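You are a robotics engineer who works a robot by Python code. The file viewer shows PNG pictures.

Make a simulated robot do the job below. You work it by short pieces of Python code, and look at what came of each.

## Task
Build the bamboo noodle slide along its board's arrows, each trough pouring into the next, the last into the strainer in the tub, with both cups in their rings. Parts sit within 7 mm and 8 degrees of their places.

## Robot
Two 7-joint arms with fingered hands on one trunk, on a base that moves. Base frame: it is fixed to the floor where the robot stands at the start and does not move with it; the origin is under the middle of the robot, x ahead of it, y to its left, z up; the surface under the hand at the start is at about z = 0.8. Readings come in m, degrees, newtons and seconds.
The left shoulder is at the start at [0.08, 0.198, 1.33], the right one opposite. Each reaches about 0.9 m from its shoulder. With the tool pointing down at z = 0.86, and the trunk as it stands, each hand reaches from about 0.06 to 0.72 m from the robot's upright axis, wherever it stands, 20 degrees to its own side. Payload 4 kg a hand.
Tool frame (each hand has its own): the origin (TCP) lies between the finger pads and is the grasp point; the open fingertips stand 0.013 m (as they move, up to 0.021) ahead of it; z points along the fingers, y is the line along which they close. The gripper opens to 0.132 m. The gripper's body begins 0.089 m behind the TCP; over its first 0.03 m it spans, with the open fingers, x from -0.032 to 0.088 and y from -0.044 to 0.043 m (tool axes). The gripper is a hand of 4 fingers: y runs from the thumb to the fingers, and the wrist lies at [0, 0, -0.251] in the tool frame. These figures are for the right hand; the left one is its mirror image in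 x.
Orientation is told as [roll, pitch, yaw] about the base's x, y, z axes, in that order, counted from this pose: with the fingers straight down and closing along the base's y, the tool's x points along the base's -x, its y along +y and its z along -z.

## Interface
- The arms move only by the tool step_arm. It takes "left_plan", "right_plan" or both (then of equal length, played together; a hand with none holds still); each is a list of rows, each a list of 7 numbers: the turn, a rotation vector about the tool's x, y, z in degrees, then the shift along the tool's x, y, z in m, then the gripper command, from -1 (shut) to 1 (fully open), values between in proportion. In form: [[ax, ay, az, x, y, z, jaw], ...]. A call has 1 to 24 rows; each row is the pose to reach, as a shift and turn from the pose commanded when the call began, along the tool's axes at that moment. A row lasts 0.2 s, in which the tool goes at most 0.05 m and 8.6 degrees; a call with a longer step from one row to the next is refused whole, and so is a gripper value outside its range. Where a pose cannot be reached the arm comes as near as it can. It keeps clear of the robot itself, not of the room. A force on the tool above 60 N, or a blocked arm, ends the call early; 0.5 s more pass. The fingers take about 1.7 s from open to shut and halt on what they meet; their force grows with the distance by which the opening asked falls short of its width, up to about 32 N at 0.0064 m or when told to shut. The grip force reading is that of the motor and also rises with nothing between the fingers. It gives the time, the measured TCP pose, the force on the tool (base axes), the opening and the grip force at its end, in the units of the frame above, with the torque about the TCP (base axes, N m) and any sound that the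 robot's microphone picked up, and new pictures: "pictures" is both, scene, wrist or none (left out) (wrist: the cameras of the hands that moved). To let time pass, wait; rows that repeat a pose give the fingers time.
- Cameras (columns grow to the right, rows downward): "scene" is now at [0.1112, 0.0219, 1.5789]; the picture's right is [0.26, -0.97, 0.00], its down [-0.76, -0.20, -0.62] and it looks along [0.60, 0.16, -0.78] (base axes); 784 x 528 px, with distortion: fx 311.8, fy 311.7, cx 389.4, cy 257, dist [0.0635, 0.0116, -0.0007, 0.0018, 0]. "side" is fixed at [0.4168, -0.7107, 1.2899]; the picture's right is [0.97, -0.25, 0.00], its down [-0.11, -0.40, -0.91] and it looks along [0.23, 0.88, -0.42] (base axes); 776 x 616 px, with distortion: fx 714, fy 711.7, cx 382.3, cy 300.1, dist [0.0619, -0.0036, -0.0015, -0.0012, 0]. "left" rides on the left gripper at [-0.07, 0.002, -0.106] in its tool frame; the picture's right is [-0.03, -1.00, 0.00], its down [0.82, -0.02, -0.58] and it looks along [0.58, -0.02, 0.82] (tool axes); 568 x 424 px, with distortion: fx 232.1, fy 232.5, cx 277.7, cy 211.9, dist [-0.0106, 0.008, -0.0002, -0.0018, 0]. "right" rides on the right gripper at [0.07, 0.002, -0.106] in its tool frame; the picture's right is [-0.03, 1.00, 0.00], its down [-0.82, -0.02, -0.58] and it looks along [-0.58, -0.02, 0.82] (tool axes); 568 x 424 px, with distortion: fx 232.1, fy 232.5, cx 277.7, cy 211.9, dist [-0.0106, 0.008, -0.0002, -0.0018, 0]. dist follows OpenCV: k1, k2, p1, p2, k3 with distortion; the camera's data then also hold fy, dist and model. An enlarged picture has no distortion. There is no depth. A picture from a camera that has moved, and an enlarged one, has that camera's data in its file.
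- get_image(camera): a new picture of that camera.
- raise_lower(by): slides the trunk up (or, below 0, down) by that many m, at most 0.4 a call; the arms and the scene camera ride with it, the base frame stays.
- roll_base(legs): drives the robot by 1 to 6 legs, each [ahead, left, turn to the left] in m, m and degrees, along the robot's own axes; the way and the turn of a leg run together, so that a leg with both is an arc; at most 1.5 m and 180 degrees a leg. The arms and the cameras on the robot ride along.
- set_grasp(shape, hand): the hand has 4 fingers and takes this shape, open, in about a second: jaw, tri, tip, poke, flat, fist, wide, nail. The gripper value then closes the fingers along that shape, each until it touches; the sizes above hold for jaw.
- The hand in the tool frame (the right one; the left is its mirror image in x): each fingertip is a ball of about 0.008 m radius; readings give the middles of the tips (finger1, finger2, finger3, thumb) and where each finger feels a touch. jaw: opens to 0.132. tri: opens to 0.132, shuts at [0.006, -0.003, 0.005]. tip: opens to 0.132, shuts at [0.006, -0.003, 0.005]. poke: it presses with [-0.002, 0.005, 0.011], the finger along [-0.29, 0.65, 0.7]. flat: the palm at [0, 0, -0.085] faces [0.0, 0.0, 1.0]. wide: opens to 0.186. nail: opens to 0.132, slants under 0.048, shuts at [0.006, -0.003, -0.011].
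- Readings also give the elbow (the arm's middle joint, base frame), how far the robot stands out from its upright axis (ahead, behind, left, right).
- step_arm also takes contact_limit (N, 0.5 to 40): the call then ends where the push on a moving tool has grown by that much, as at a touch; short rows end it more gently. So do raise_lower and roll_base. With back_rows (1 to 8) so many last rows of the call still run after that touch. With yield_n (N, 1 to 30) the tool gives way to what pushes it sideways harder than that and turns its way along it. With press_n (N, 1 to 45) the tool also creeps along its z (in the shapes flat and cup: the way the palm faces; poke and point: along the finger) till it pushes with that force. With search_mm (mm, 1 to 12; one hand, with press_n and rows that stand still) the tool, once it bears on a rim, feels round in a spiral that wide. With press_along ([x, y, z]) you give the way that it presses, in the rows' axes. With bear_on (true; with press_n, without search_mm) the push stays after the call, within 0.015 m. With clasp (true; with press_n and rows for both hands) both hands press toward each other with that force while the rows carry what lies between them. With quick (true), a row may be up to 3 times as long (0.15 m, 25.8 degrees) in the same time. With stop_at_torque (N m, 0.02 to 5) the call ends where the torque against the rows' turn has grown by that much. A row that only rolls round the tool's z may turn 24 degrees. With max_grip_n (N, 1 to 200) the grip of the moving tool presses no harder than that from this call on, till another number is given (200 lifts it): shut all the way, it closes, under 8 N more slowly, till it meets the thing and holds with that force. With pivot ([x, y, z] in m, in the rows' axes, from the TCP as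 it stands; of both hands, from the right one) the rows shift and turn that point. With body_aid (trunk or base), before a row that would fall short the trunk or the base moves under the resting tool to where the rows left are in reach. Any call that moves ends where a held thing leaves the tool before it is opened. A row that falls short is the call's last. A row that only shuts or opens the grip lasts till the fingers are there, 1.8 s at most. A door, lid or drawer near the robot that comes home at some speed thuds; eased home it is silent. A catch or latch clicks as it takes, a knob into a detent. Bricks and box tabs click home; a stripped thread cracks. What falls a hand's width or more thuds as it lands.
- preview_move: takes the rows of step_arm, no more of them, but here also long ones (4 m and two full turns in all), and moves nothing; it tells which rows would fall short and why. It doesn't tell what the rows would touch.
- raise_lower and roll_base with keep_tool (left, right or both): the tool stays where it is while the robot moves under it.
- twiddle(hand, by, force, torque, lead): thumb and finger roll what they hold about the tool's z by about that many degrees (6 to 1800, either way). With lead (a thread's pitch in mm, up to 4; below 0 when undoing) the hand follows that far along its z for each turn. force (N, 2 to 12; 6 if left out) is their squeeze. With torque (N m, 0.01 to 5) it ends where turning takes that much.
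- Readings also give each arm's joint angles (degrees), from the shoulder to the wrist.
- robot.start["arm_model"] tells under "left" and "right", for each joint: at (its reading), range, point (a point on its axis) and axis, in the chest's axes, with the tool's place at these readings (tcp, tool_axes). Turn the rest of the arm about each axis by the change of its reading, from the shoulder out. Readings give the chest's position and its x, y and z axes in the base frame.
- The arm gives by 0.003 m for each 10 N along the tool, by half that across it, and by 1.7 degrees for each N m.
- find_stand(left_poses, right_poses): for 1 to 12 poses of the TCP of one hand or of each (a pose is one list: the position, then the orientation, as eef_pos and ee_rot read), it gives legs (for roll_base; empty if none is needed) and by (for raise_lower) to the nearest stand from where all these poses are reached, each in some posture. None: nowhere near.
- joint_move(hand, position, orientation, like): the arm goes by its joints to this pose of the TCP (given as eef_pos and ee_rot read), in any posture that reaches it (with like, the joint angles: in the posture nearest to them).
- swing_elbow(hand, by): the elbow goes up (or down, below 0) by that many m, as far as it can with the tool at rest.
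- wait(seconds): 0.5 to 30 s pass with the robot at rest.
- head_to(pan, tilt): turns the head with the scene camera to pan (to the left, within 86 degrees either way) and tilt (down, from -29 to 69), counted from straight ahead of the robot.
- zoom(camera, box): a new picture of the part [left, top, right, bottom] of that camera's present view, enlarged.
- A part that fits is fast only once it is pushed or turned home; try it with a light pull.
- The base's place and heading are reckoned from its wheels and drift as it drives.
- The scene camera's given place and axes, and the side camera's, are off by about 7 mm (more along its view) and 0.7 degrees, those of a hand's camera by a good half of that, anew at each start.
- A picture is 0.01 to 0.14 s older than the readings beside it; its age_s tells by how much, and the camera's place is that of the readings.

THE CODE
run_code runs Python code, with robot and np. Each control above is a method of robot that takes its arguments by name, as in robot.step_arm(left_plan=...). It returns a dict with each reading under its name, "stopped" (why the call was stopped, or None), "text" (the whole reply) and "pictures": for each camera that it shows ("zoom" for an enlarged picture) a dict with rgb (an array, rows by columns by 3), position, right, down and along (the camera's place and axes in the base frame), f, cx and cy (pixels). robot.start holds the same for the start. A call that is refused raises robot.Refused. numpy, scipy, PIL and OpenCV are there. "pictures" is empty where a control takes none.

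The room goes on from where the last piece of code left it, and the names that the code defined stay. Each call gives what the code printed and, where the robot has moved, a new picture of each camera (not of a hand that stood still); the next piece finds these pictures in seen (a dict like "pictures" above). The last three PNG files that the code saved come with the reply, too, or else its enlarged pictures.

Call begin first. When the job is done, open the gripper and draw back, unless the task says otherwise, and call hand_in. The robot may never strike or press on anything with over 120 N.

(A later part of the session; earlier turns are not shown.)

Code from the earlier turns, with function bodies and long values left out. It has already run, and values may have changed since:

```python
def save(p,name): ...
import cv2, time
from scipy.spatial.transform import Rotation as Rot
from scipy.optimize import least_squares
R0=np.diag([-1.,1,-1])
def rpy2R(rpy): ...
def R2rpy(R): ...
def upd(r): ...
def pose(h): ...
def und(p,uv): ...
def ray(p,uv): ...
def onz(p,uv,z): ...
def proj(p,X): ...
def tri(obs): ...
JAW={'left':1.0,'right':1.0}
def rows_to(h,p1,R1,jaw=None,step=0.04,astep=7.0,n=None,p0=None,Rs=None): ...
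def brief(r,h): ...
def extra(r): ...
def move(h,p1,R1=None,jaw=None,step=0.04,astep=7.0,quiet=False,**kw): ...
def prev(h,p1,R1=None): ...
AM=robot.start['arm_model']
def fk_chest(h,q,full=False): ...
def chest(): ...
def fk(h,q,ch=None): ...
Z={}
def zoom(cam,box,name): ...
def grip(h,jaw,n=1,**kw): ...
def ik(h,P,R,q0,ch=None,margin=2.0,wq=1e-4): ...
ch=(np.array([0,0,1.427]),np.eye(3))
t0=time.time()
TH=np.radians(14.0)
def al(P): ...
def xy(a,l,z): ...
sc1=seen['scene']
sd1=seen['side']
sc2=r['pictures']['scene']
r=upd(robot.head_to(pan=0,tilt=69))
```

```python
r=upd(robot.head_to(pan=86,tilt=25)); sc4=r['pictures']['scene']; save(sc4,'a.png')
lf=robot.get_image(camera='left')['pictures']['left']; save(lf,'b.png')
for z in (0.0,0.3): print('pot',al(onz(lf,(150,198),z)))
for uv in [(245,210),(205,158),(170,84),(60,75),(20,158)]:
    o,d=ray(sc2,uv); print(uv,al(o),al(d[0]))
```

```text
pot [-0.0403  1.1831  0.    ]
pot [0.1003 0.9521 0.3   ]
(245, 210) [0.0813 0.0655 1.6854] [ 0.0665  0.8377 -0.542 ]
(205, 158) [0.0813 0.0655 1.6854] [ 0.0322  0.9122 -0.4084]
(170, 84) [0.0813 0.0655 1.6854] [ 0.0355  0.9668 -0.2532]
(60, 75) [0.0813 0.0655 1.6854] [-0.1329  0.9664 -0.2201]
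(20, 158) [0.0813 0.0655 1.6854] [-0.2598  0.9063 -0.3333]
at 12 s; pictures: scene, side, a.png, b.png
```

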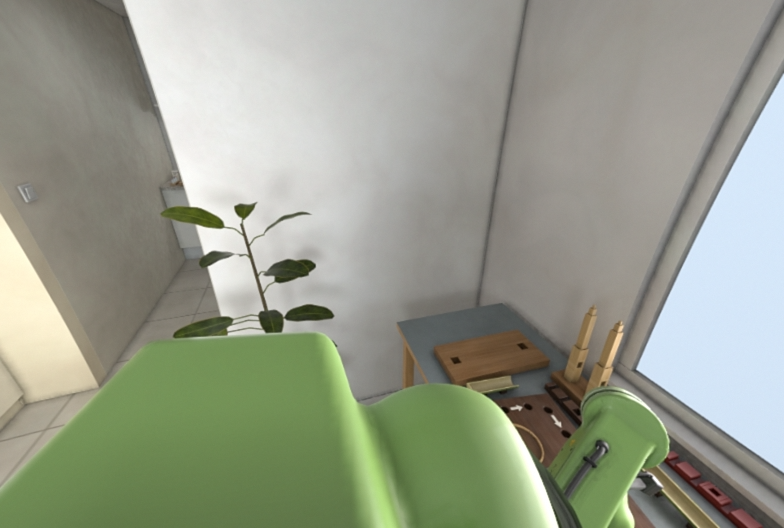

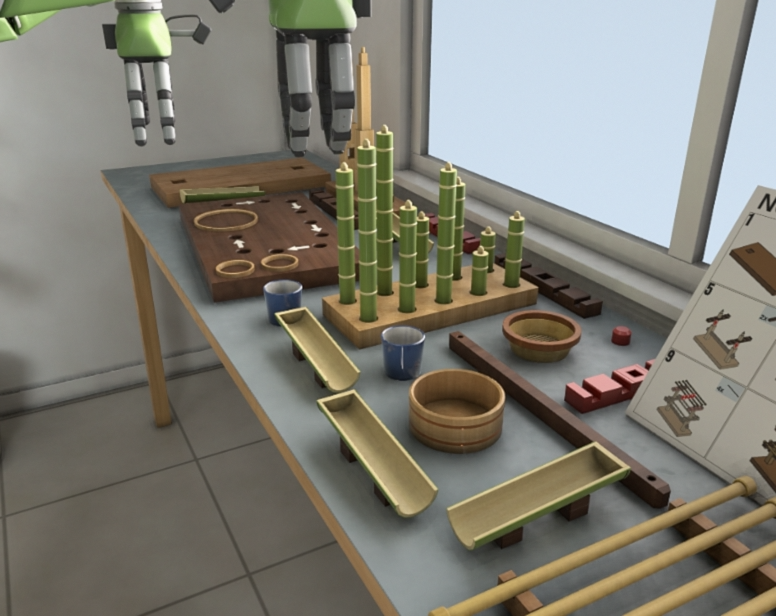

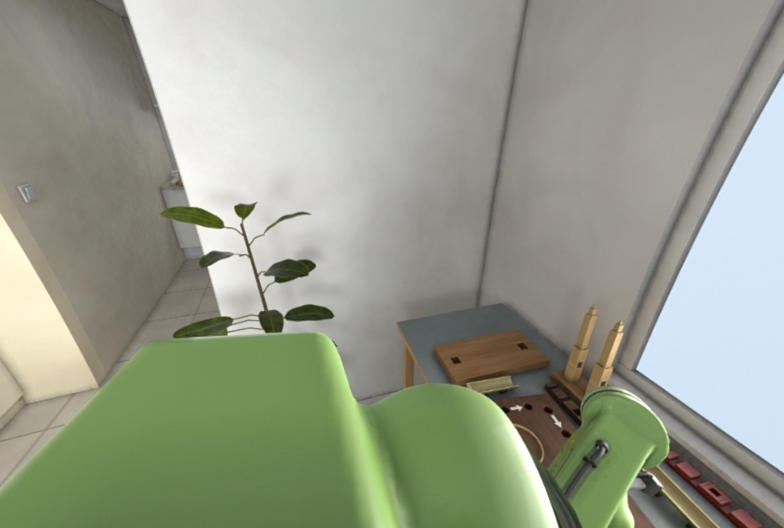

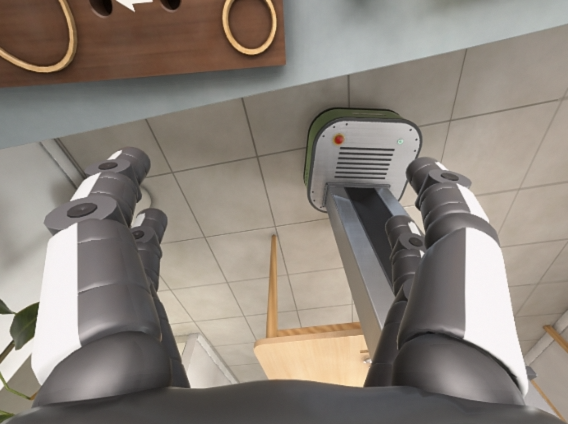

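```python
r=upd(robot.head_to(pan=0,tilt=58))
r=upd(robot.roll_base(legs=[[0,0,14.3],[0.06,0.47,0],[0.20,0,0]])); print(r['text'])
```

```text
t: 19.8
left_eef_pos: [0.3961, 0.9861, 1.084]
left_ee_rot: [0.0, 0.2, 14.6]
left_ft_force: [0.4, -0.7, 0.9]
left_ft_torque: [0.01, -0.02, 0.0]
left_width: 0.1317
left_grip_force: 0.1
left_shape: jaw
left_fingertips: [[-0.0182, 0.074, 0.0056], [0.0181, 0.0737, 0.0048], [0.0181, -0.0743, 0.0051], [-0.0179, -0.0744, 0.005]]
left_joint angles: [32.2, -40.2, 96.3, 60.3, 68.5, -157.8, 126.2]
left_elbow: [0.1946, 0.7723, 1.236]
right_eef_pos: [0.6599, 0.6147, 1.1469]
right_ee_rot: [-0.2, 0.3, 14.8]
right_ft_force: [-0.1, 0.5, 0.8]
right_ft_torque: [-0.01, 0.01, 0.03]
right_width: 0.0037
right_grip_force: 0.1
right_shape: jaw
right_fingertips: [[0.0181, 0.0089, 0.0049], [-0.0172, 0.0097, 0.0056], [-0.0183, -0.0085, 0.005], [0.0178, -0.0091, 0.0049]]
right_joint angles: [-18.7, 5.8, 81.5, 30.7, 105.4, 164.3, 34.1]
right_elbow: [0.415, 0.4553, 1.2892]
trunk travel left (down, up): [-0.837, 0.003]
robot x, y, heading: [0.1354, 0.5263, 14.4]
stands out: [0.594, 0.275, 0.464, 0.282]
chest position: [0.1378, 0.5274, 1.4267]
chest axes: [[0.9672, 0.254, -0.0038], [-0.254, 0.9672, -0.0009], [0.0034, 0.0018, 1.0]]
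head pan, tilt: [0.0, 58.0]
at 20 s; pictures: scene, right, left, side
```

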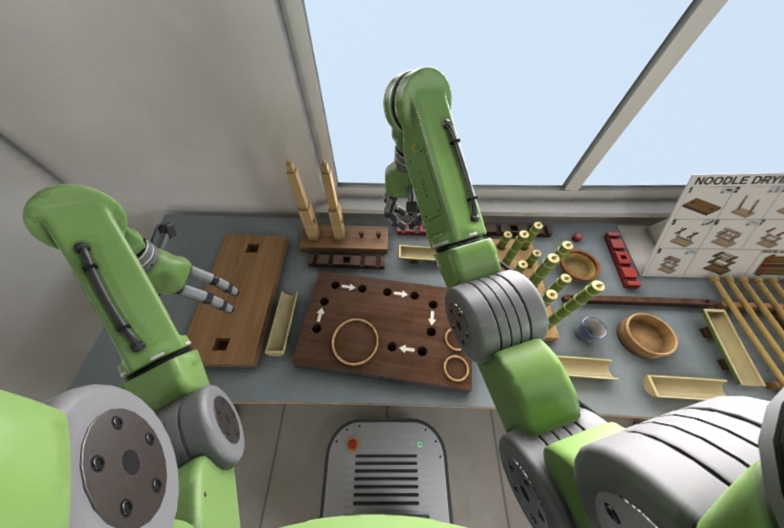

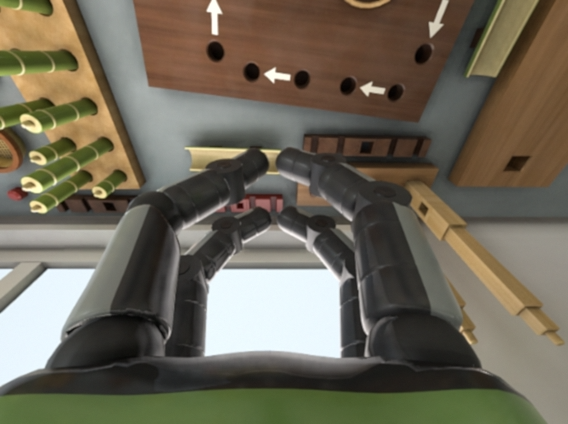

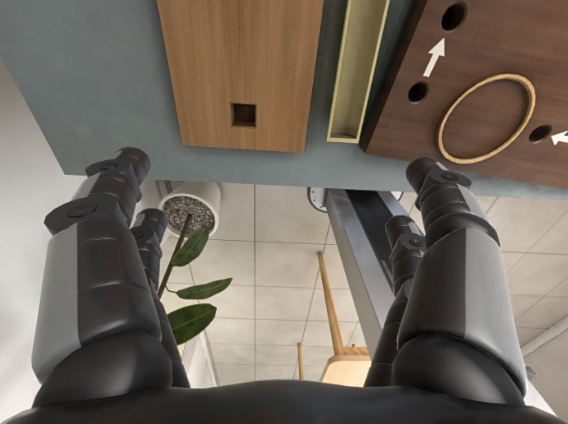

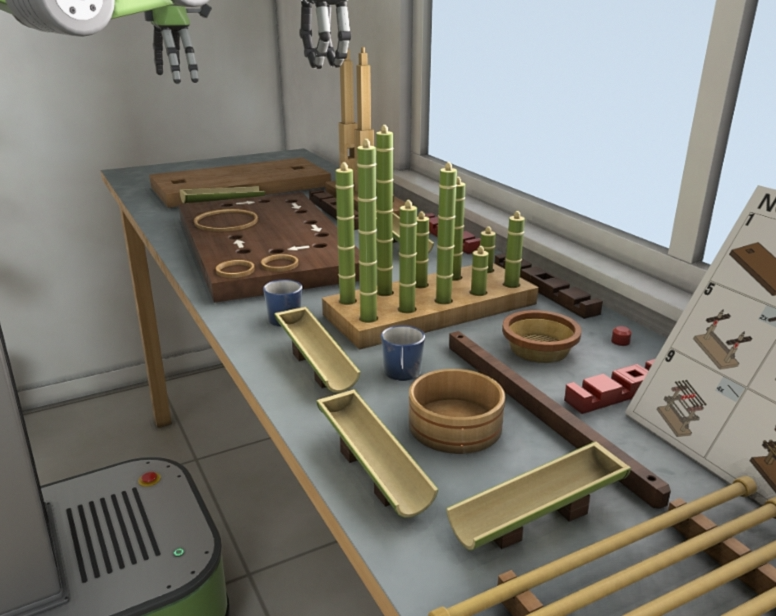

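```python
def shoulder(h):
    c,C=chest(); return c+C@np.array(AM[h]['point'][1])
print(al(shoulder('right')),al(shoulder('left')))
sL=shoulder('left'); p,R=pose('left')
for ang in (14,28):
    Rz=Rot.from_euler('z',ang,degrees=True).as_matrix()
    pt=sL+Rz@(p-sL); pt[2]=1.06
    move('left',pt,Rz@R)
print(al(pose('left')[0]))
def RY(yaw,pitch=0,roll=0):
    # orientation in table axes
    return Rot.from_euler('z',14+yaw,degrees=True).as_matrix()@Rot.from_euler('xy',[roll,pitch],degrees=True).as_matrix()@R0
move('right',xy(0.66,0.50,1.03),RY(0),jaw=1.0)
zoom('right',[0,0,568,424],'a')
print({k:(v if k!='rgb' else v.shape) for k,v in Z['a'].items()})
```

```text
[0.3413 0.2809 1.4267] [0.3363 0.6758 1.4266]
left: pos [0.3273, 1.0338, 1.0624] rot [0.0, 0.0, 28.6] F [0.7, -0.7, 0.5] T [0.0, -0.08, -0.06] w 0.1317 g 0.1
  >> left joints allow a turn about the tool's z of: [300.0, -20.0]
left: pos [0.2501, 1.0671, 1.0617] rot [0.1, 0.1, 42.4] F [0.3, 0.0, -0.2] T [0.0, -0.02, 0.0] w 0.1317 g 0.1
  >> left joints allow a turn about the tool's z of: [300.0, -50.0]
[0.5008 0.9749 1.0617]
right: pos [0.5192, 0.6431, 1.0307] rot [0.1, 0.1, 14.0] F [0.6, 0.0, -0.6] T [-0.01, -0.01, 0.0] w 0.1311 g 0.0
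  >> right joints allow a turn about the tool's z of: [120.0, -240.0]
{'position': array([0.4501, 0.6294, 1.1379]), 'right': array([-0.219 ,  0.9758, -0.0004]), 'down': array([0.7977, 0.1793, 0.5758]), 'along': array([ 0.5619,  0.1257, -0.8175]), 'f': 230.2, 'cx': 277.3, 'cy': 210.3, 'age_s': 0.019, 'rgb': (421, 568, 3)}
at 24 s; pictures: scene, right, left, side, a.png
```

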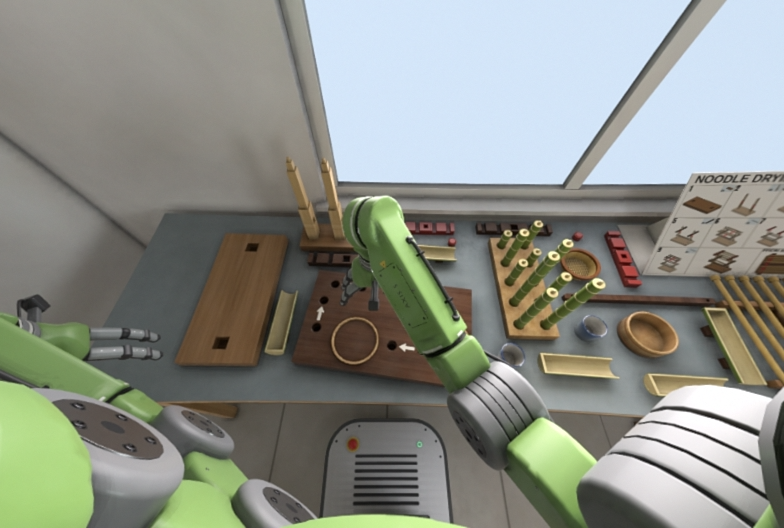

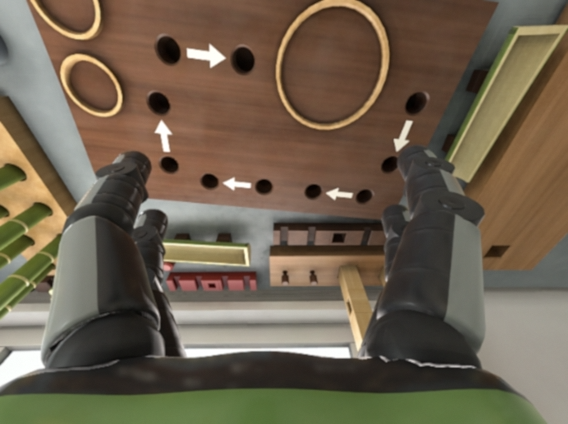

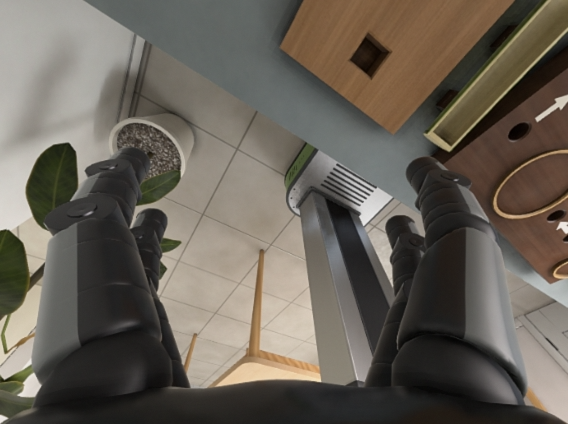

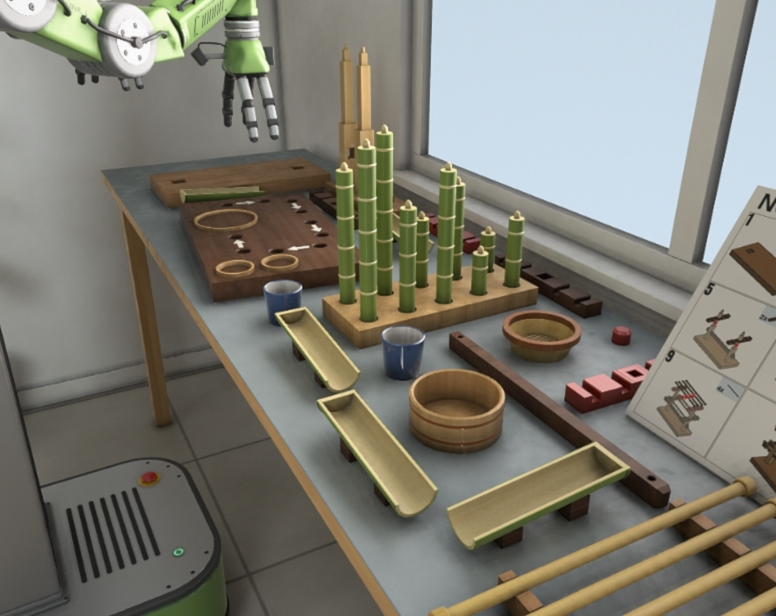

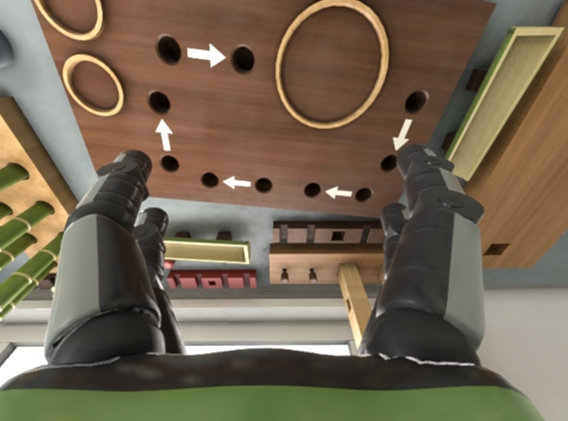

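```python
def img(cam): return robot.get_image(camera=cam)['pictures'][cam]
def zoom_at(cam,p,X,half,name='tmp',sv=False):
    Hh,W=p['rgb'].shape[:2]; u,v=proj(p,X)[0]; hw=half; hh=half*Hh/W
    u=np.clip(u,hw,W-hw); v=np.clip(v,hh,Hh-hh)
    box=[int(round(u-hw)),int(round(v-hh)),int(round(u+hw)),int(round(v+hh))]
    q=robot.zoom(camera=cam,box=box)['pictures']['zoom']; Z[name]=q
    if sv: save(q,name+'.png')
    return q
def ortho(p,c,size,z,res=0.0002):
    # rows: -a (top = far), cols: -l (right)
    n=int(size/res); g=(np.arange(n)-(n-1)/2)*res
    ca=al(np.r_[c[:2],0])
    A,L=np.meshgrid(ca[0]-g,ca[1]-g,indexing='ij')
    X=np.stack([A*np.cos(TH)-L*np.sin(TH),A*np.sin(TH)+L*np.cos(TH),np.full_like(A,z)],-1)
    if 'dist' in p: uv=proj(p,X.reshape(-1,3))
    else:
        D=X.reshape(-1,3)-p['position']; w=D@p['along']; uv=np.stack([p['cx']+p['f']*(D@p['right'])/w,p['cy']+p['f']*(D@p['down'])/w],1)
    uv=uv.reshape(n,n,2).astype(np.float32)
    return cv2.remap(p['rgb'],uv[...,0],uv[...,1],cv2.INTER_LINEAR),X
p=seen['right']
ARW=onz(p,[(404,136),(339,194),(237,184),(163,135),(205,57)],0.83); print(al(ARW))
HOL=onz(p,[(416,102),(390,164),(364,196),(313,191),(264,186),(210,181),(169,164),(159,103),(168,49),(243,60)],0.83); print(al(HOL))
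def arrow_obs(q,X):
    im,G=ortho(q,X,0.056,0.83)
    m=(im.min(2)>150).astype(np.uint8)
    n,lab,st,cen=cv2.connectedComponentsWithStats(m)
    if n<2: return None
    k=1+np.argmax(st[1:,4]); area=st[k,4]*0.2*0.2
    c=G[lab==k].mean(0)
    return proj(q,c)[0],area,c
VIEWS=[]
def collect():
    p=img('right'); P,R=pose('right'); v={'P':P,'R':R,'raw':p,'obs':{}}
    for i,X in enumerate(ARW):
        u,w=proj(p,X)[0]
        if 25<u<543 and 20<w<340:
            q=zoom_at('right',p,X,80); o=arrow_obs(q,X)
            if o: v['obs'][i]=(q,o[0],o[1]); print('  ',i,round(o[1]),al(o[2]))
    VIEWS.append(v)
collect()
for (a,l,z,yaw) in [(0.72,0.56,0.98,0),(0.70,0.52,1.0,-60),(0.70,0.52,1.0,60),(0.72,0.52,1.03,110)]:
    move('right',xy(a,l,z),RY(yaw)); collect()
```

```text
[[0.687  0.6669 0.83  ]
 [0.7743 0.5919 0.83  ]
 [0.7534 0.4369 0.83  ]
 [0.6786 0.3486 0.83  ]
 [0.5948 0.4213 0.83  ]]
[[0.6458 0.6697 0.83  ]
 [0.7264 0.6583 0.83  ]
 [0.7788 0.6313 0.83  ]
 [0.7681 0.5514 0.83  ]
 [0.7577 0.4771 0.83  ]
 [0.7475 0.3975 0.83  ]
 [0.7193 0.3446 0.83  ]
 [0.6401 0.3557 0.83  ]
 [0.5867 0.3827 0.83  ]
 [0.5985 0.463  0.83  ]]
   0 406 [0.6883 0.6655 0.83  ]
   1 403 [0.7745 0.5916 0.83  ]
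   2 421 [0.7536 0.4361 0.83  ]
   3 418 [0.68   0.3495 0.83  ]
   4 407 [0.5934 0.4235 0.83  ]
right: pos [0.5636, 0.7172, 0.9805] rot [-0.1, 0.4, 14.0] F [0.5, -0.5, -0.4] T [-0.02, -0.02, 0.02] w 0.1317 g 0.1
  >> right joints allow a turn about the tool's z of: [100.0, -260.0]
   0 400 [0.6862 0.665  0.83  ]
   1 413 [0.7724 0.5913 0.83  ]
   2 408 [0.7516 0.436  0.83  ]
   3 409 [0.6781 0.3493 0.83  ]
right: pos [0.5524, 0.6752, 0.9985] rot [0.3, -0.3, -46.1] F [0.6, -0.2, 0.8] T [0.02, -0.04, 0.0] w 0.1317 g 0.1
  >> right joints allow a turn about the tool's z of: [60.0, -310.0]
   1 404 [0.7731 0.594  0.83  ]
   2 411 [0.7519 0.4383 0.83  ]
   3 429 [0.6782 0.3517 0.83  ]
   4 412 [0.5915 0.4252 0.83  ]
right: pos [0.555, 0.6719, 1.0015] rot [-0.2, 0.0, 74.2] F [-0.3, 0.2, 0.1] T [0.01, -0.02, -0.01] w 0.1317 g 0.1
  >> right joints allow a turn about the tool's z of: [180.0, -190.0]
   0 411 [0.6905 0.6652 0.83  ]
   1 409 [0.7769 0.5918 0.83  ]
   2 401 [0.7563 0.4362 0.83  ]
right: pos [0.5717, 0.6808, 1.0291] rot [0.2, -0.4, 124.2] F [0.4, -0.2, -0.5] T [0.03, 0.01, 0.01] w 0.1317 g 0.1
  >> right joints allow a turn about the tool's z of: [230.0, -140.0]
   0 406 [0.6915 0.6679 0.83  ]
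   1 409 [0.7777 0.5947 0.83  ]
   4 408 [0.5967 0.4265 0.83  ]
at 34 s; pictures: scene, right, side, 060_zoom.png, 061_zoom.png, 062_zoom.png
```

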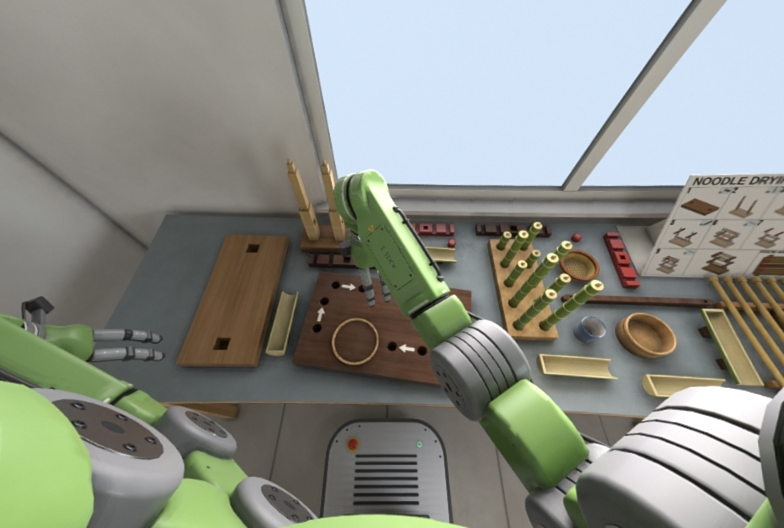

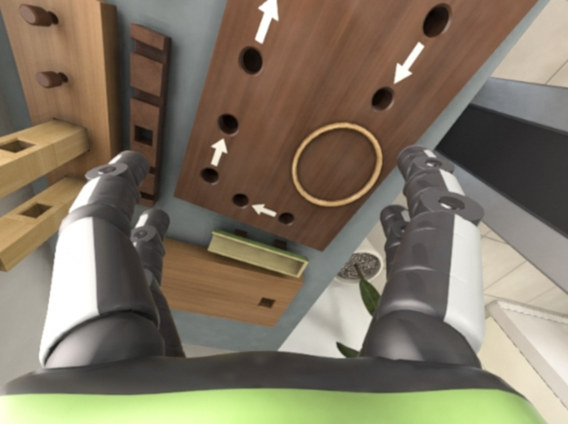

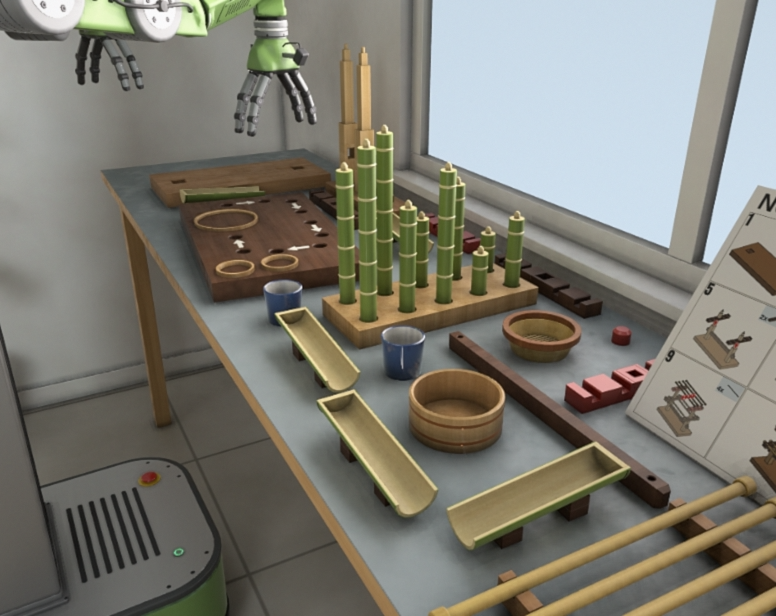

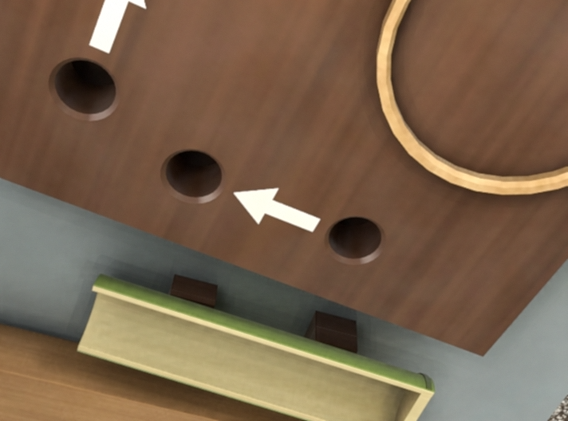

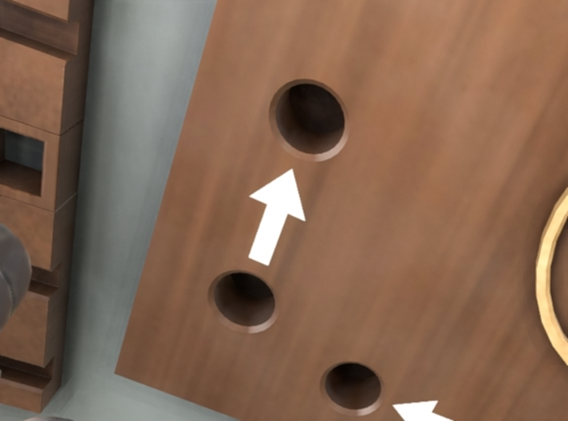

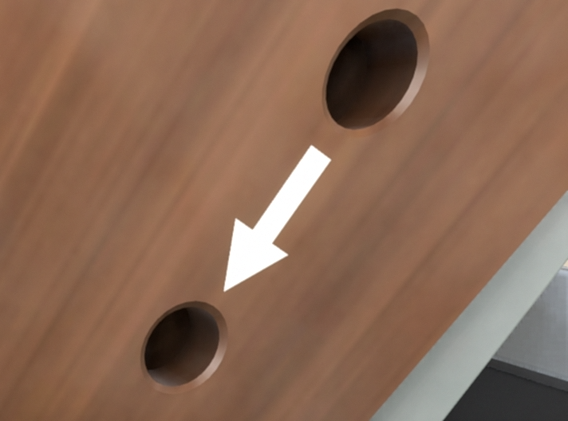

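```python
for (a,l,z,yaw,pit,rol) in [(0.70,0.52,0.93,90,0,0),(0.68,0.48,0.93,0,0,0),(0.70,0.48,0.96,0,28,0),(0.68,0.46,0.96,0,10,25),(0.68,0.54,0.96,0,10,-25),(0.66,0.50,0.96,0,-15,0)]:
    move('right',xy(a,l,z),RY(yaw,pit,rol)); collect()
CAL={'right':np.zeros(6),'left':np.zeros(6),'scene':np.zeros(6),'side':np.zeros(6)}
def cor(p,c):
    # correction c = (rotvec, shift) in the camera's own axes
    M=np.stack([p['right'],p['down'],p['along']],1)
    U,_,Vt=np.linalg.svd(M); M=U@Vt
    M2=M@Rot.from_rotvec(c[:3]).as_matrix(); q=dict(p)
    q['position']=np.array(p['position'])+M@c[3:6]; q['right'],q['down'],q['along']=M2[:,0],M2[:,1],M2[:,2]
    return q
def resid(x,verbose=False):
    c=x[:6]; pts=np.c_[x[7:].reshape(5,2),np.full(5,x[6])]; out=[]
    for k,v in enumerate(VIEWS):
        for i,(q,uv,area) in v['obs'].items():
            if not 380<area<440: continue
            o,d=ray(cor(q,c),uv); e=np.cross(pts[i]-o,d[0])*1000; out+=list(e)
            if verbose: print(k,i,np.round(np.linalg.norm(e),2),end='; ')
    return np.r_[out,c[:3]/np.radians(0.5)*0.3,c[3:]/0.005*0.3]
s=least_squares(resid,np.r_[np.zeros(6),0.83,ARW[:,:2].ravel()],x_scale=1e-3)
resid(s.x,True); print('\n',np.degrees(s.x[:3]),s.x[3:7]); CAL['right']=s.x[:6]; ZB=s.x[6]
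ARW=np.c_[s.x[7:].reshape(5,2),np.full(5,ZB)]; print(al(ARW))
```

```text
right: pos [0.5547, 0.6735, 0.9307] rot [-0.3, -0.2, 103.6] F [0.1, -0.5, 0.4] T [0.04, 0.02, -0.03] w 0.1317 g 0.1
  >> right joints allow a turn about the tool's z of: [180.0, -170.0]
   0 408 [0.6913 0.6677 0.83  ]
   1 408 [0.7782 0.5943 0.83  ]
   2 378 [0.7574 0.439  0.83  ]
right: pos [0.5425, 0.6298, 0.9289] rot [-0.3, -0.1, 13.9] F [0.0, 0.7, 0.1] T [-0.04, -0.02, -0.01] w 0.1317 g 0.0
  >> right joints allow a turn about the tool's z of: [100.0, -260.0]
   0 411 [0.6894 0.6675 0.83  ]
   1 263 [0.7752 0.5861 0.83  ]
   2 416 [0.7551 0.4367 0.83  ]
   3 254 [0.6737 0.3506 0.83  ]
   4 404 [0.5939 0.4238 0.83  ]
right: pos [0.5647, 0.6366, 0.9601] rot [-0.1, 28.2, 13.8] F [0.7, 0.1, 0.3] T [0.01, 0.0, 0.01] w 0.1317 g 0.0
  >> right joints allow a turn about the tool's z of: [130.0, -230.0]
   0 269 [0.6932 0.6685 0.83  ]
   1 294 [0.7721 0.5865 0.83  ]
   2 401 [0.7519 0.4357 0.83  ]
   3 417 [0.6778 0.3484 0.83  ]
   4 417 [0.5905 0.4226 0.83  ]
right: pos [0.5475, 0.6096, 0.9602] rot [25.2, 10.0, 14.3] F [0.0, 0.3, 0.1] T [0.01, -0.04, -0.02] w 0.1317 g 0.1
  >> right joints allow a turn about the tool's z of: [110.0, -230.0]
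   0 413 [0.6867 0.668  0.83  ]
   1 404 [0.7731 0.5939 0.83  ]
   2 413 [0.7525 0.4383 0.83  ]
   3 90 [0.684  0.3341 0.83  ]
   4 404 [0.592  0.4254 0.83  ]
right: pos [0.5293, 0.6889, 0.961] rot [-25.2, 10.3, 14.1] F [-0.2, -0.8, -0.1] T [0.0, -0.04, -0.04] w 0.1317 g 0.0
  >> right joints allow a turn about the tool's z of: [110.0, -250.0]
   0 260 [0.6831 0.6669 0.83  ]
   1 413 [0.776  0.5907 0.83  ]
   2 410 [0.7545 0.4336 0.83  ]
   3 425 [0.68   0.3462 0.83  ]
   4 421 [0.5927 0.4208 0.83  ]
right: pos [0.5187, 0.6442, 0.9582] rot [0.0, -15.3, 14.0] F [-0.3, -0.1, 0.5] T [0.03, -0.04, 0.04] w 0.1317 g 0.1
  >> right joints allow a turn about the tool's z of: [80.0, -270.0]
   0 413 [0.689  0.6662 0.83  ]
   1 412 [0.7755 0.5918 0.83  ]
   2 437 [0.7545 0.4355 0.83  ]
   3 412 [0.6806 0.3484 0.83  ]
0 0 0.25; 0 1 0.16; 0 2 0.12; 0 3 0.27; 0 4 0.11; 1 0 0.72; 1 1 0.91; 1 2 0.79; 1 3 0.5; 2 1 0.76; 2 2 0.49; 2 3 0.65; 2 4 0.76; 3 0 0.53; 3 1 0.34; 3 2 0.48; 4 0 0.3; 4 1 0.61; 4 4 0.61; 5 0 0.16; 5 1 0.39; 6 0 0.83; 6 2 0.79; 6 4 0.69; 7 2 0.56; 7 3 0.32; 7 4 0.67; 8 0 0.55; 8 1 0.29; 8 2 0.14; 8 4 0.39; 9 1 0.4; 9 2 0.63; 9 3 0.69; 9 4 0.42; 10 0 0.41; 10 1 0.6; 10 2 0.81; 10 3 1.0; 
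 [ 0.0201  0.2831 -0.4148] [0.002  0.0027 0.     0.8353]
[[0.6876 0.666  0.8353]
 [0.7735 0.5941 0.8353]
 [0.7542 0.4403 0.8353]
 [0.6821 0.3541 0.8353]
 [0.5963 0.4265 0.8353]]
at 45 s; pictures: scene, right, side, 100_zoom.png, 101_zoom.png, 102_zoom.png
```

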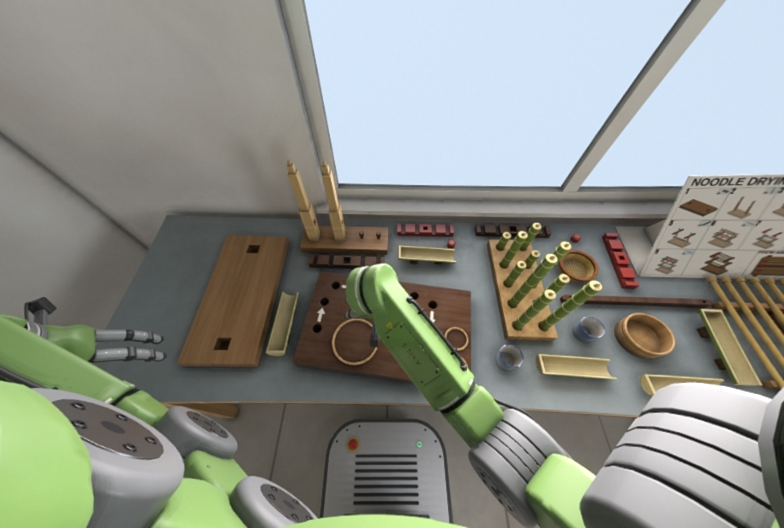

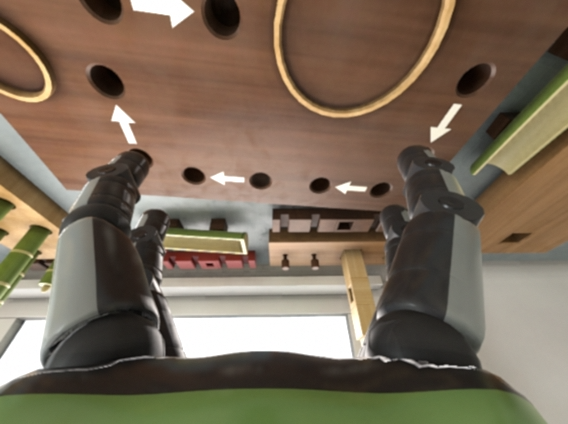

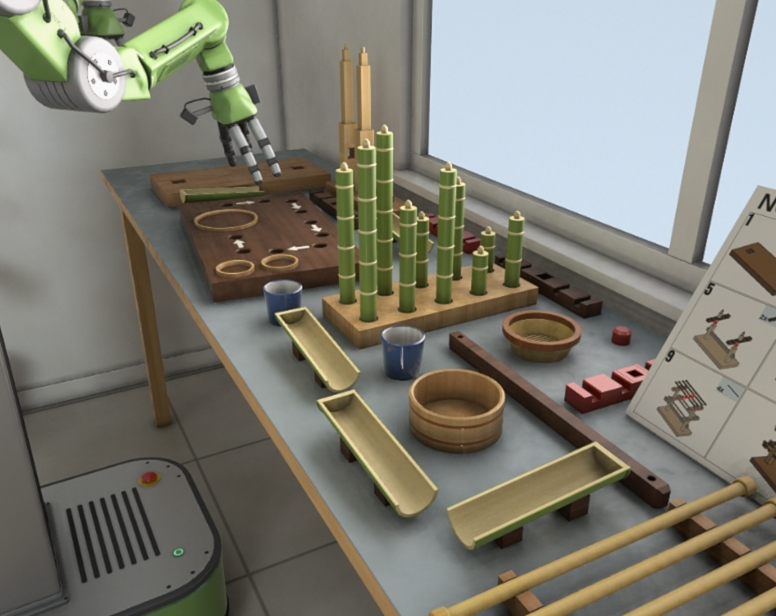

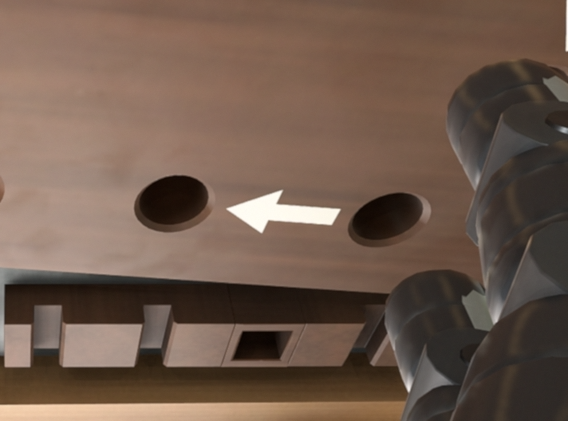

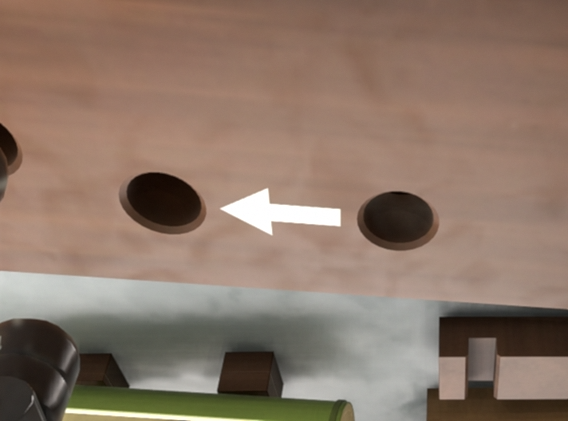

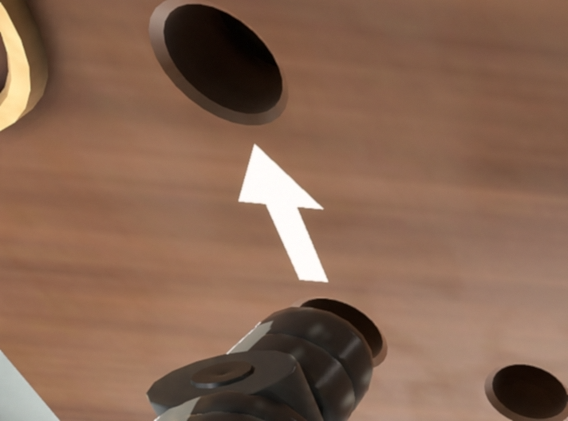

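```python
def C(p,cam='right'): return cor(p,CAL[cam])
def cimg(cam='right'): return C(img(cam),cam)
def czoom(cam,p,X,half,name='tmp',sv=False):
    q=C(zoom_at(cam,p,X,half,name,sv),cam); Z[name]=q; return q
p=C(VIEWS[0]['raw'])
HOL=onz(p,[(416,102),(390,164),(364,196),(313,191),(264,186),(210,181),(169,164),(159,103),(168,49),(243,60)],ZB-0.002)
RNG=onz(p,[(332,62),(92,85),(65,5)],ZB+0.006); print(al(RNG))
def fitcirc(P):
    A=np.c_[2*P,np.ones(len(P))]; s=np.linalg.lstsq(A,(P**2).sum(1),rcond=None)[0]
    c=s[:2]; r=np.sqrt(s[2]+c@c); return c,r,np.abs(np.linalg.norm(P-c,axis=1)-r)
def edge_circle(q,X,z,r0,r1,sign=1,size=None,chan=None,res=0.0002):
    size=size or 2*r1+0.012
    im,G=ortho(q,X,size,z,res); g=im.astype(float).mean(2) if chan is None else chan(im.astype(float))
    g=cv2.GaussianBlur(g,(0,0),1.0); n=g.shape[0]; c=np.array([(n-1)/2]*2)
    from scipy.ndimage import map_coordinates
    for it in range(3):
        rr=np.arange(r0/res,r1/res,0.5); P=[]
        for th in np.arange(0,360,5):
            d=np.array([np.cos(np.radians(th)),np.sin(np.radians(th))])
            v=map_coordinates(g,(c[:,None]+d[:,None]*rr),order=1); k=np.argmax(sign*np.gradient(v)); P.append(c+d*rr[k])
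        P=np.array(P); cc,r,e=fitcirc(P)
        for _ in range(4):
            keep=np.abs(np.linalg.norm(P-cc,axis=1)-r)<max(1.5,2*np.median(np.abs(np.linalg.norm(P-cc,axis=1)-r))); cc,r,e=fitcirc(P[keep])
        c=cc
    Xc=np.array([map_coordinates(G[...,k],c[:,None],order=1)[0] for k in range(3)])
    vis=im.copy(); cv2.circle(vis,(int(round(c[1]*16)),int(round(c[0]*16))),int(r*16),(0,255,255),1,cv2.LINE_AA,4)
    return Xc,r*res,e.mean()*res,vis
tiles=[];HO=np.zeros((10,3))
for (a,l,ids) in [(0.76,0.62,[0,1,2,3]),(0.77,0.43,[4,5,6]),(0.67,0.41,[7,8,9])]:
    move('right',xy(a,l,0.98),RY(0)); p=cimg()
    for i in ids:
        q=czoom('right',p,HOL[i],48); X,r,e,vis=edge_circle(q,HOL[i],ZB-0.003,0.010,0.018,size=0.05); tiles.append(vis); HO[i]=X
        print(i,al(X),round(r,4),round(e,5))
save(np.vstack([np.hstack(tiles[:5]),np.hstack(tiles[5:])]),'a.png')
print(np.linalg.norm(np.diff(HO,axis=0),axis=1))
```

```text
[[0.6038 0.5624 0.8413]
 [0.6223 0.2927 0.8413]
 [0.5553 0.3001 0.8413]]
right: pos [0.586, 0.7861, 0.9799] rot [-0.1, -0.1, 13.9] F [-0.2, 0.2, -0.1] T [-0.01, 0.01, 0.01] w 0.1317 g 0.2
  >> right joints allow a turn about the tool's z of: [90.0, -260.0]
0 [0.6499 0.6711 0.8323] 0.0103 0.00011
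1 [0.7287 0.6605 0.8323] 0.0131 0.00038
2 [0.7808 0.633  0.8323] 0.0133 0.00029
3 [0.771  0.5531 0.8323] 0.0137 0.0002
right: pos [0.6449, 0.6011, 0.9805] rot [0.2, 0.0, 13.9] F [0.0, -0.7, -0.8] T [-0.04, 0.04, 0.02] w 0.1317 g 0.0
  >> right joints allow a turn about the tool's z of: [120.0, -240.0]
4 [0.7604 0.4801 0.8323] 0.0134 0.00016
5 [0.7504 0.4002 0.8323] 0.0136 0.00017
6 [0.7235 0.3477 0.8323] 0.0136 0.0002
right: pos [0.5521, 0.5616, 0.9801] rot [0.3, -0.2, 13.9] F [1.2, 0.3, 0.3] T [0.02, 0.02, -0.03] w 0.1317 g 0.1
  >> right joints allow a turn about the tool's z of: [130.0, -240.0]
7 [0.6451 0.3574 0.8323] 0.0136 0.00018
8 [0.5924 0.3841 0.8323] 0.0134 0.00015
9 [0.6028 0.4644 0.8323] 0.0133 0.00018
[0.0796 0.0589 0.0805 0.0737 0.0805 0.059  0.0791 0.0591 0.081 ]
at 49 s; pictures: scene, right, side, a.png
```

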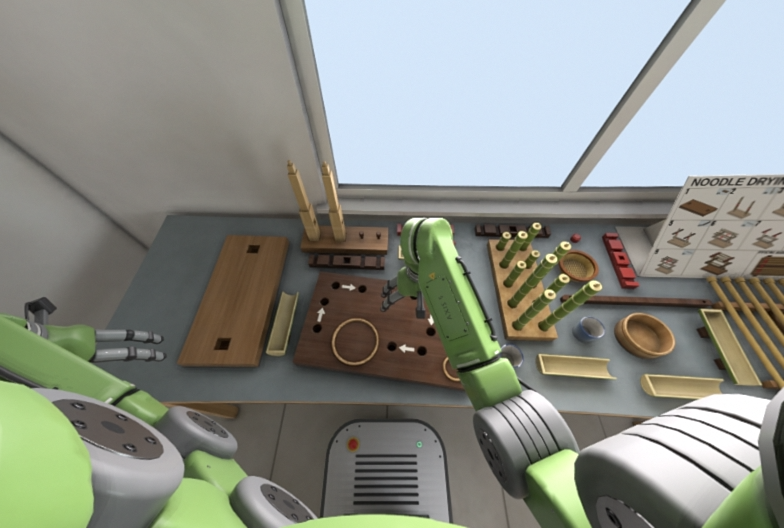

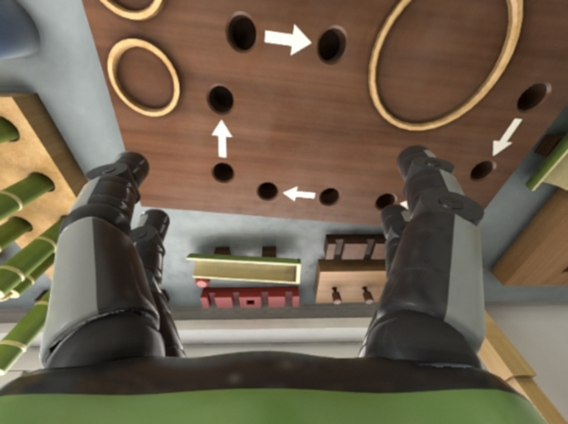

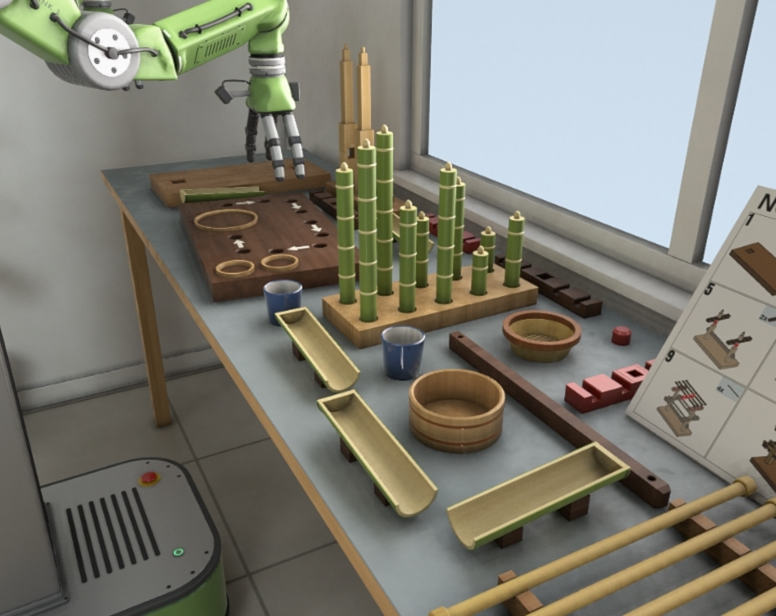

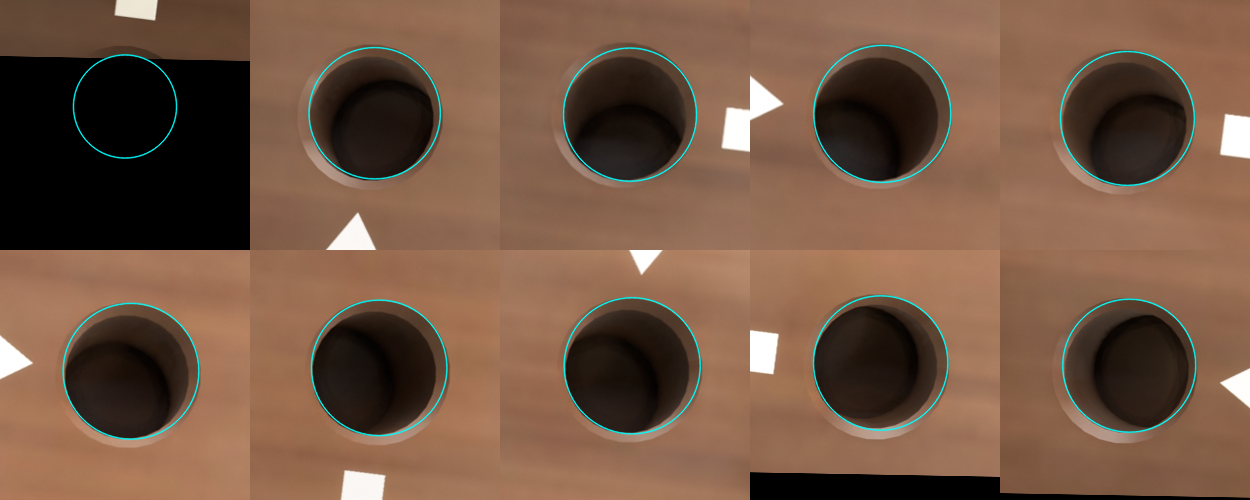

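```python
from scipy.ndimage import map_coordinates
from scipy.optimize import minimize
def ring_fit(q,X,z,rads,sign=1,search=0.004,chan=None,res=0.0002,arc=(0,360),size=None,cap=None):
    size=size or 2*max(rads)+2*search+0.012
    im,G=ortho(q,X,size,z,res); g=np.log(im.astype(float).mean(2)+10) if chan is None else chan(im.astype(float))
    g=cv2.GaussianBlur(g,(0,0),1.0); n=g.shape[0]; c0=np.array([(n-1)/2]*2)
    gy,gx=np.gradient(g); th=np.radians(np.arange(arc[0],arc[1],3)); D=np.stack([np.cos(th),np.sin(th)])
    cap=cap or np.percentile(np.hypot(gx,gy),97)
    def sc(c,r):
        P=c[:,None]+D*r/res; v=map_coordinates(gy,P,order=1)*D[0]+map_coordinates(gx,P,order=1)*D[1]
        v=np.abs(v) if sign==0 else sign*v
        return np.tanh(v/cap).mean()
    k=int(search/res); best=max(((sc(c0+[i,j],r),i,j,r) for i in range(-k,k+1,2) for j in range(-k,k+1,2) for r in rads))
    s=minimize(lambda x:-sc(c0+x[:2],x[2]*res),[best[1],best[2],best[3]/res],method='Nelder-Mead',options={'initial_simplex':np.array([best[1],best[2],best[3]/res])+np.vstack([np.zeros(3),np.eye(3)])})
    c=c0+s.x[:2]; r=s.x[2]
    Xc=np.array([map_coordinates(G[...,k],c[:,None],order=1)[0] for k in range(3)])
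    vis=im.copy(); cv2.circle(vis,(int(round(c[1]*16)),int(round(c[0]*16))),int(r*16),(0,255,255),1,cv2.LINE_AA,4)
    return Xc,r*res,-s.fun,vis
tiles=[]
HO[0]=HOL[0]
RN=np.zeros((3,3)); rt=[]
for (a,l,ids,rg) in [(0.70,0.65,[0,1],[]),(0.77,0.59,[2,3],[]),(0.77,0.43,[4,5,6],[]),(0.65,0.41,[7,8,9],[]),(0.59,0.56,[],[0]),(0.60,0.33,[],[1,2])]:
    move('right',xy(a,l,0.98),RY(0),quiet=True); p=cimg()
    for i in ids:
        q=czoom('right',p,HO[i],48); X,r,e,vis=ring_fit(q,HO[i],ZB-0.0025,[0.012,0.0124],size=0.05); tiles.append(vis); HO[i]=X
        print(i,al(X),round(r,4),round(e,3))
    for i in rg:
        q=czoom('right',p,RNG[i],110 if i==0 else 60,name=f'ring{i}'); rt.append(cv2.resize(ortho(q,RNG[i],0.16 if i==0 else 0.08,ZB+0.008)[0],(416,416)))
save(np.vstack([np.hstack(tiles[:5]),np.hstack(tiles[5:])]),'a.png'); save(np.hstack(rt),'b.png')
print(np.linalg.norm(np.diff(HO,axis=0),axis=1))
```

```text
>> right joints allow a turn about the tool's z of: [80.0, -270.0]
0 [0.6487 0.6706 0.8328] 0.0122 0.791
1 [0.7284 0.6603 0.8328] 0.0123 0.915
  >> right joints allow a turn about the tool's z of: [90.0, -260.0]
2 [0.7793 0.6341 0.8328] 0.0123 0.878
3 [0.7692 0.5541 0.8328] 0.0124 0.926
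  >> right joints allow a turn about the tool's z of: [120.0, -240.0]
4 [0.7597 0.4807 0.8328] 0.0123 0.857
5 [0.7497 0.401  0.8328] 0.0123 0.912
6 [0.7229 0.3487 0.8328] 0.0123 0.96
  >> right joints allow a turn about the tool's z of: [130.0, -240.0]
7 [0.6436 0.359  0.8328] 0.0123 0.938
8 [0.5914 0.3858 0.8328] 0.0123 0.869
9 [0.6015 0.4654 0.8328] 0.0123 0.788
  >> right joints allow a turn about the tool's z of: [100.0, -270.0]
  >> right joints allow a turn about the tool's z of: [140.0, -230.0]
[0.0804 0.0572 0.0807 0.074  0.0803 0.0588 0.08   0.0586 0.0802]
at 59 s; pictures: scene, right, side, a.png, b.png
```

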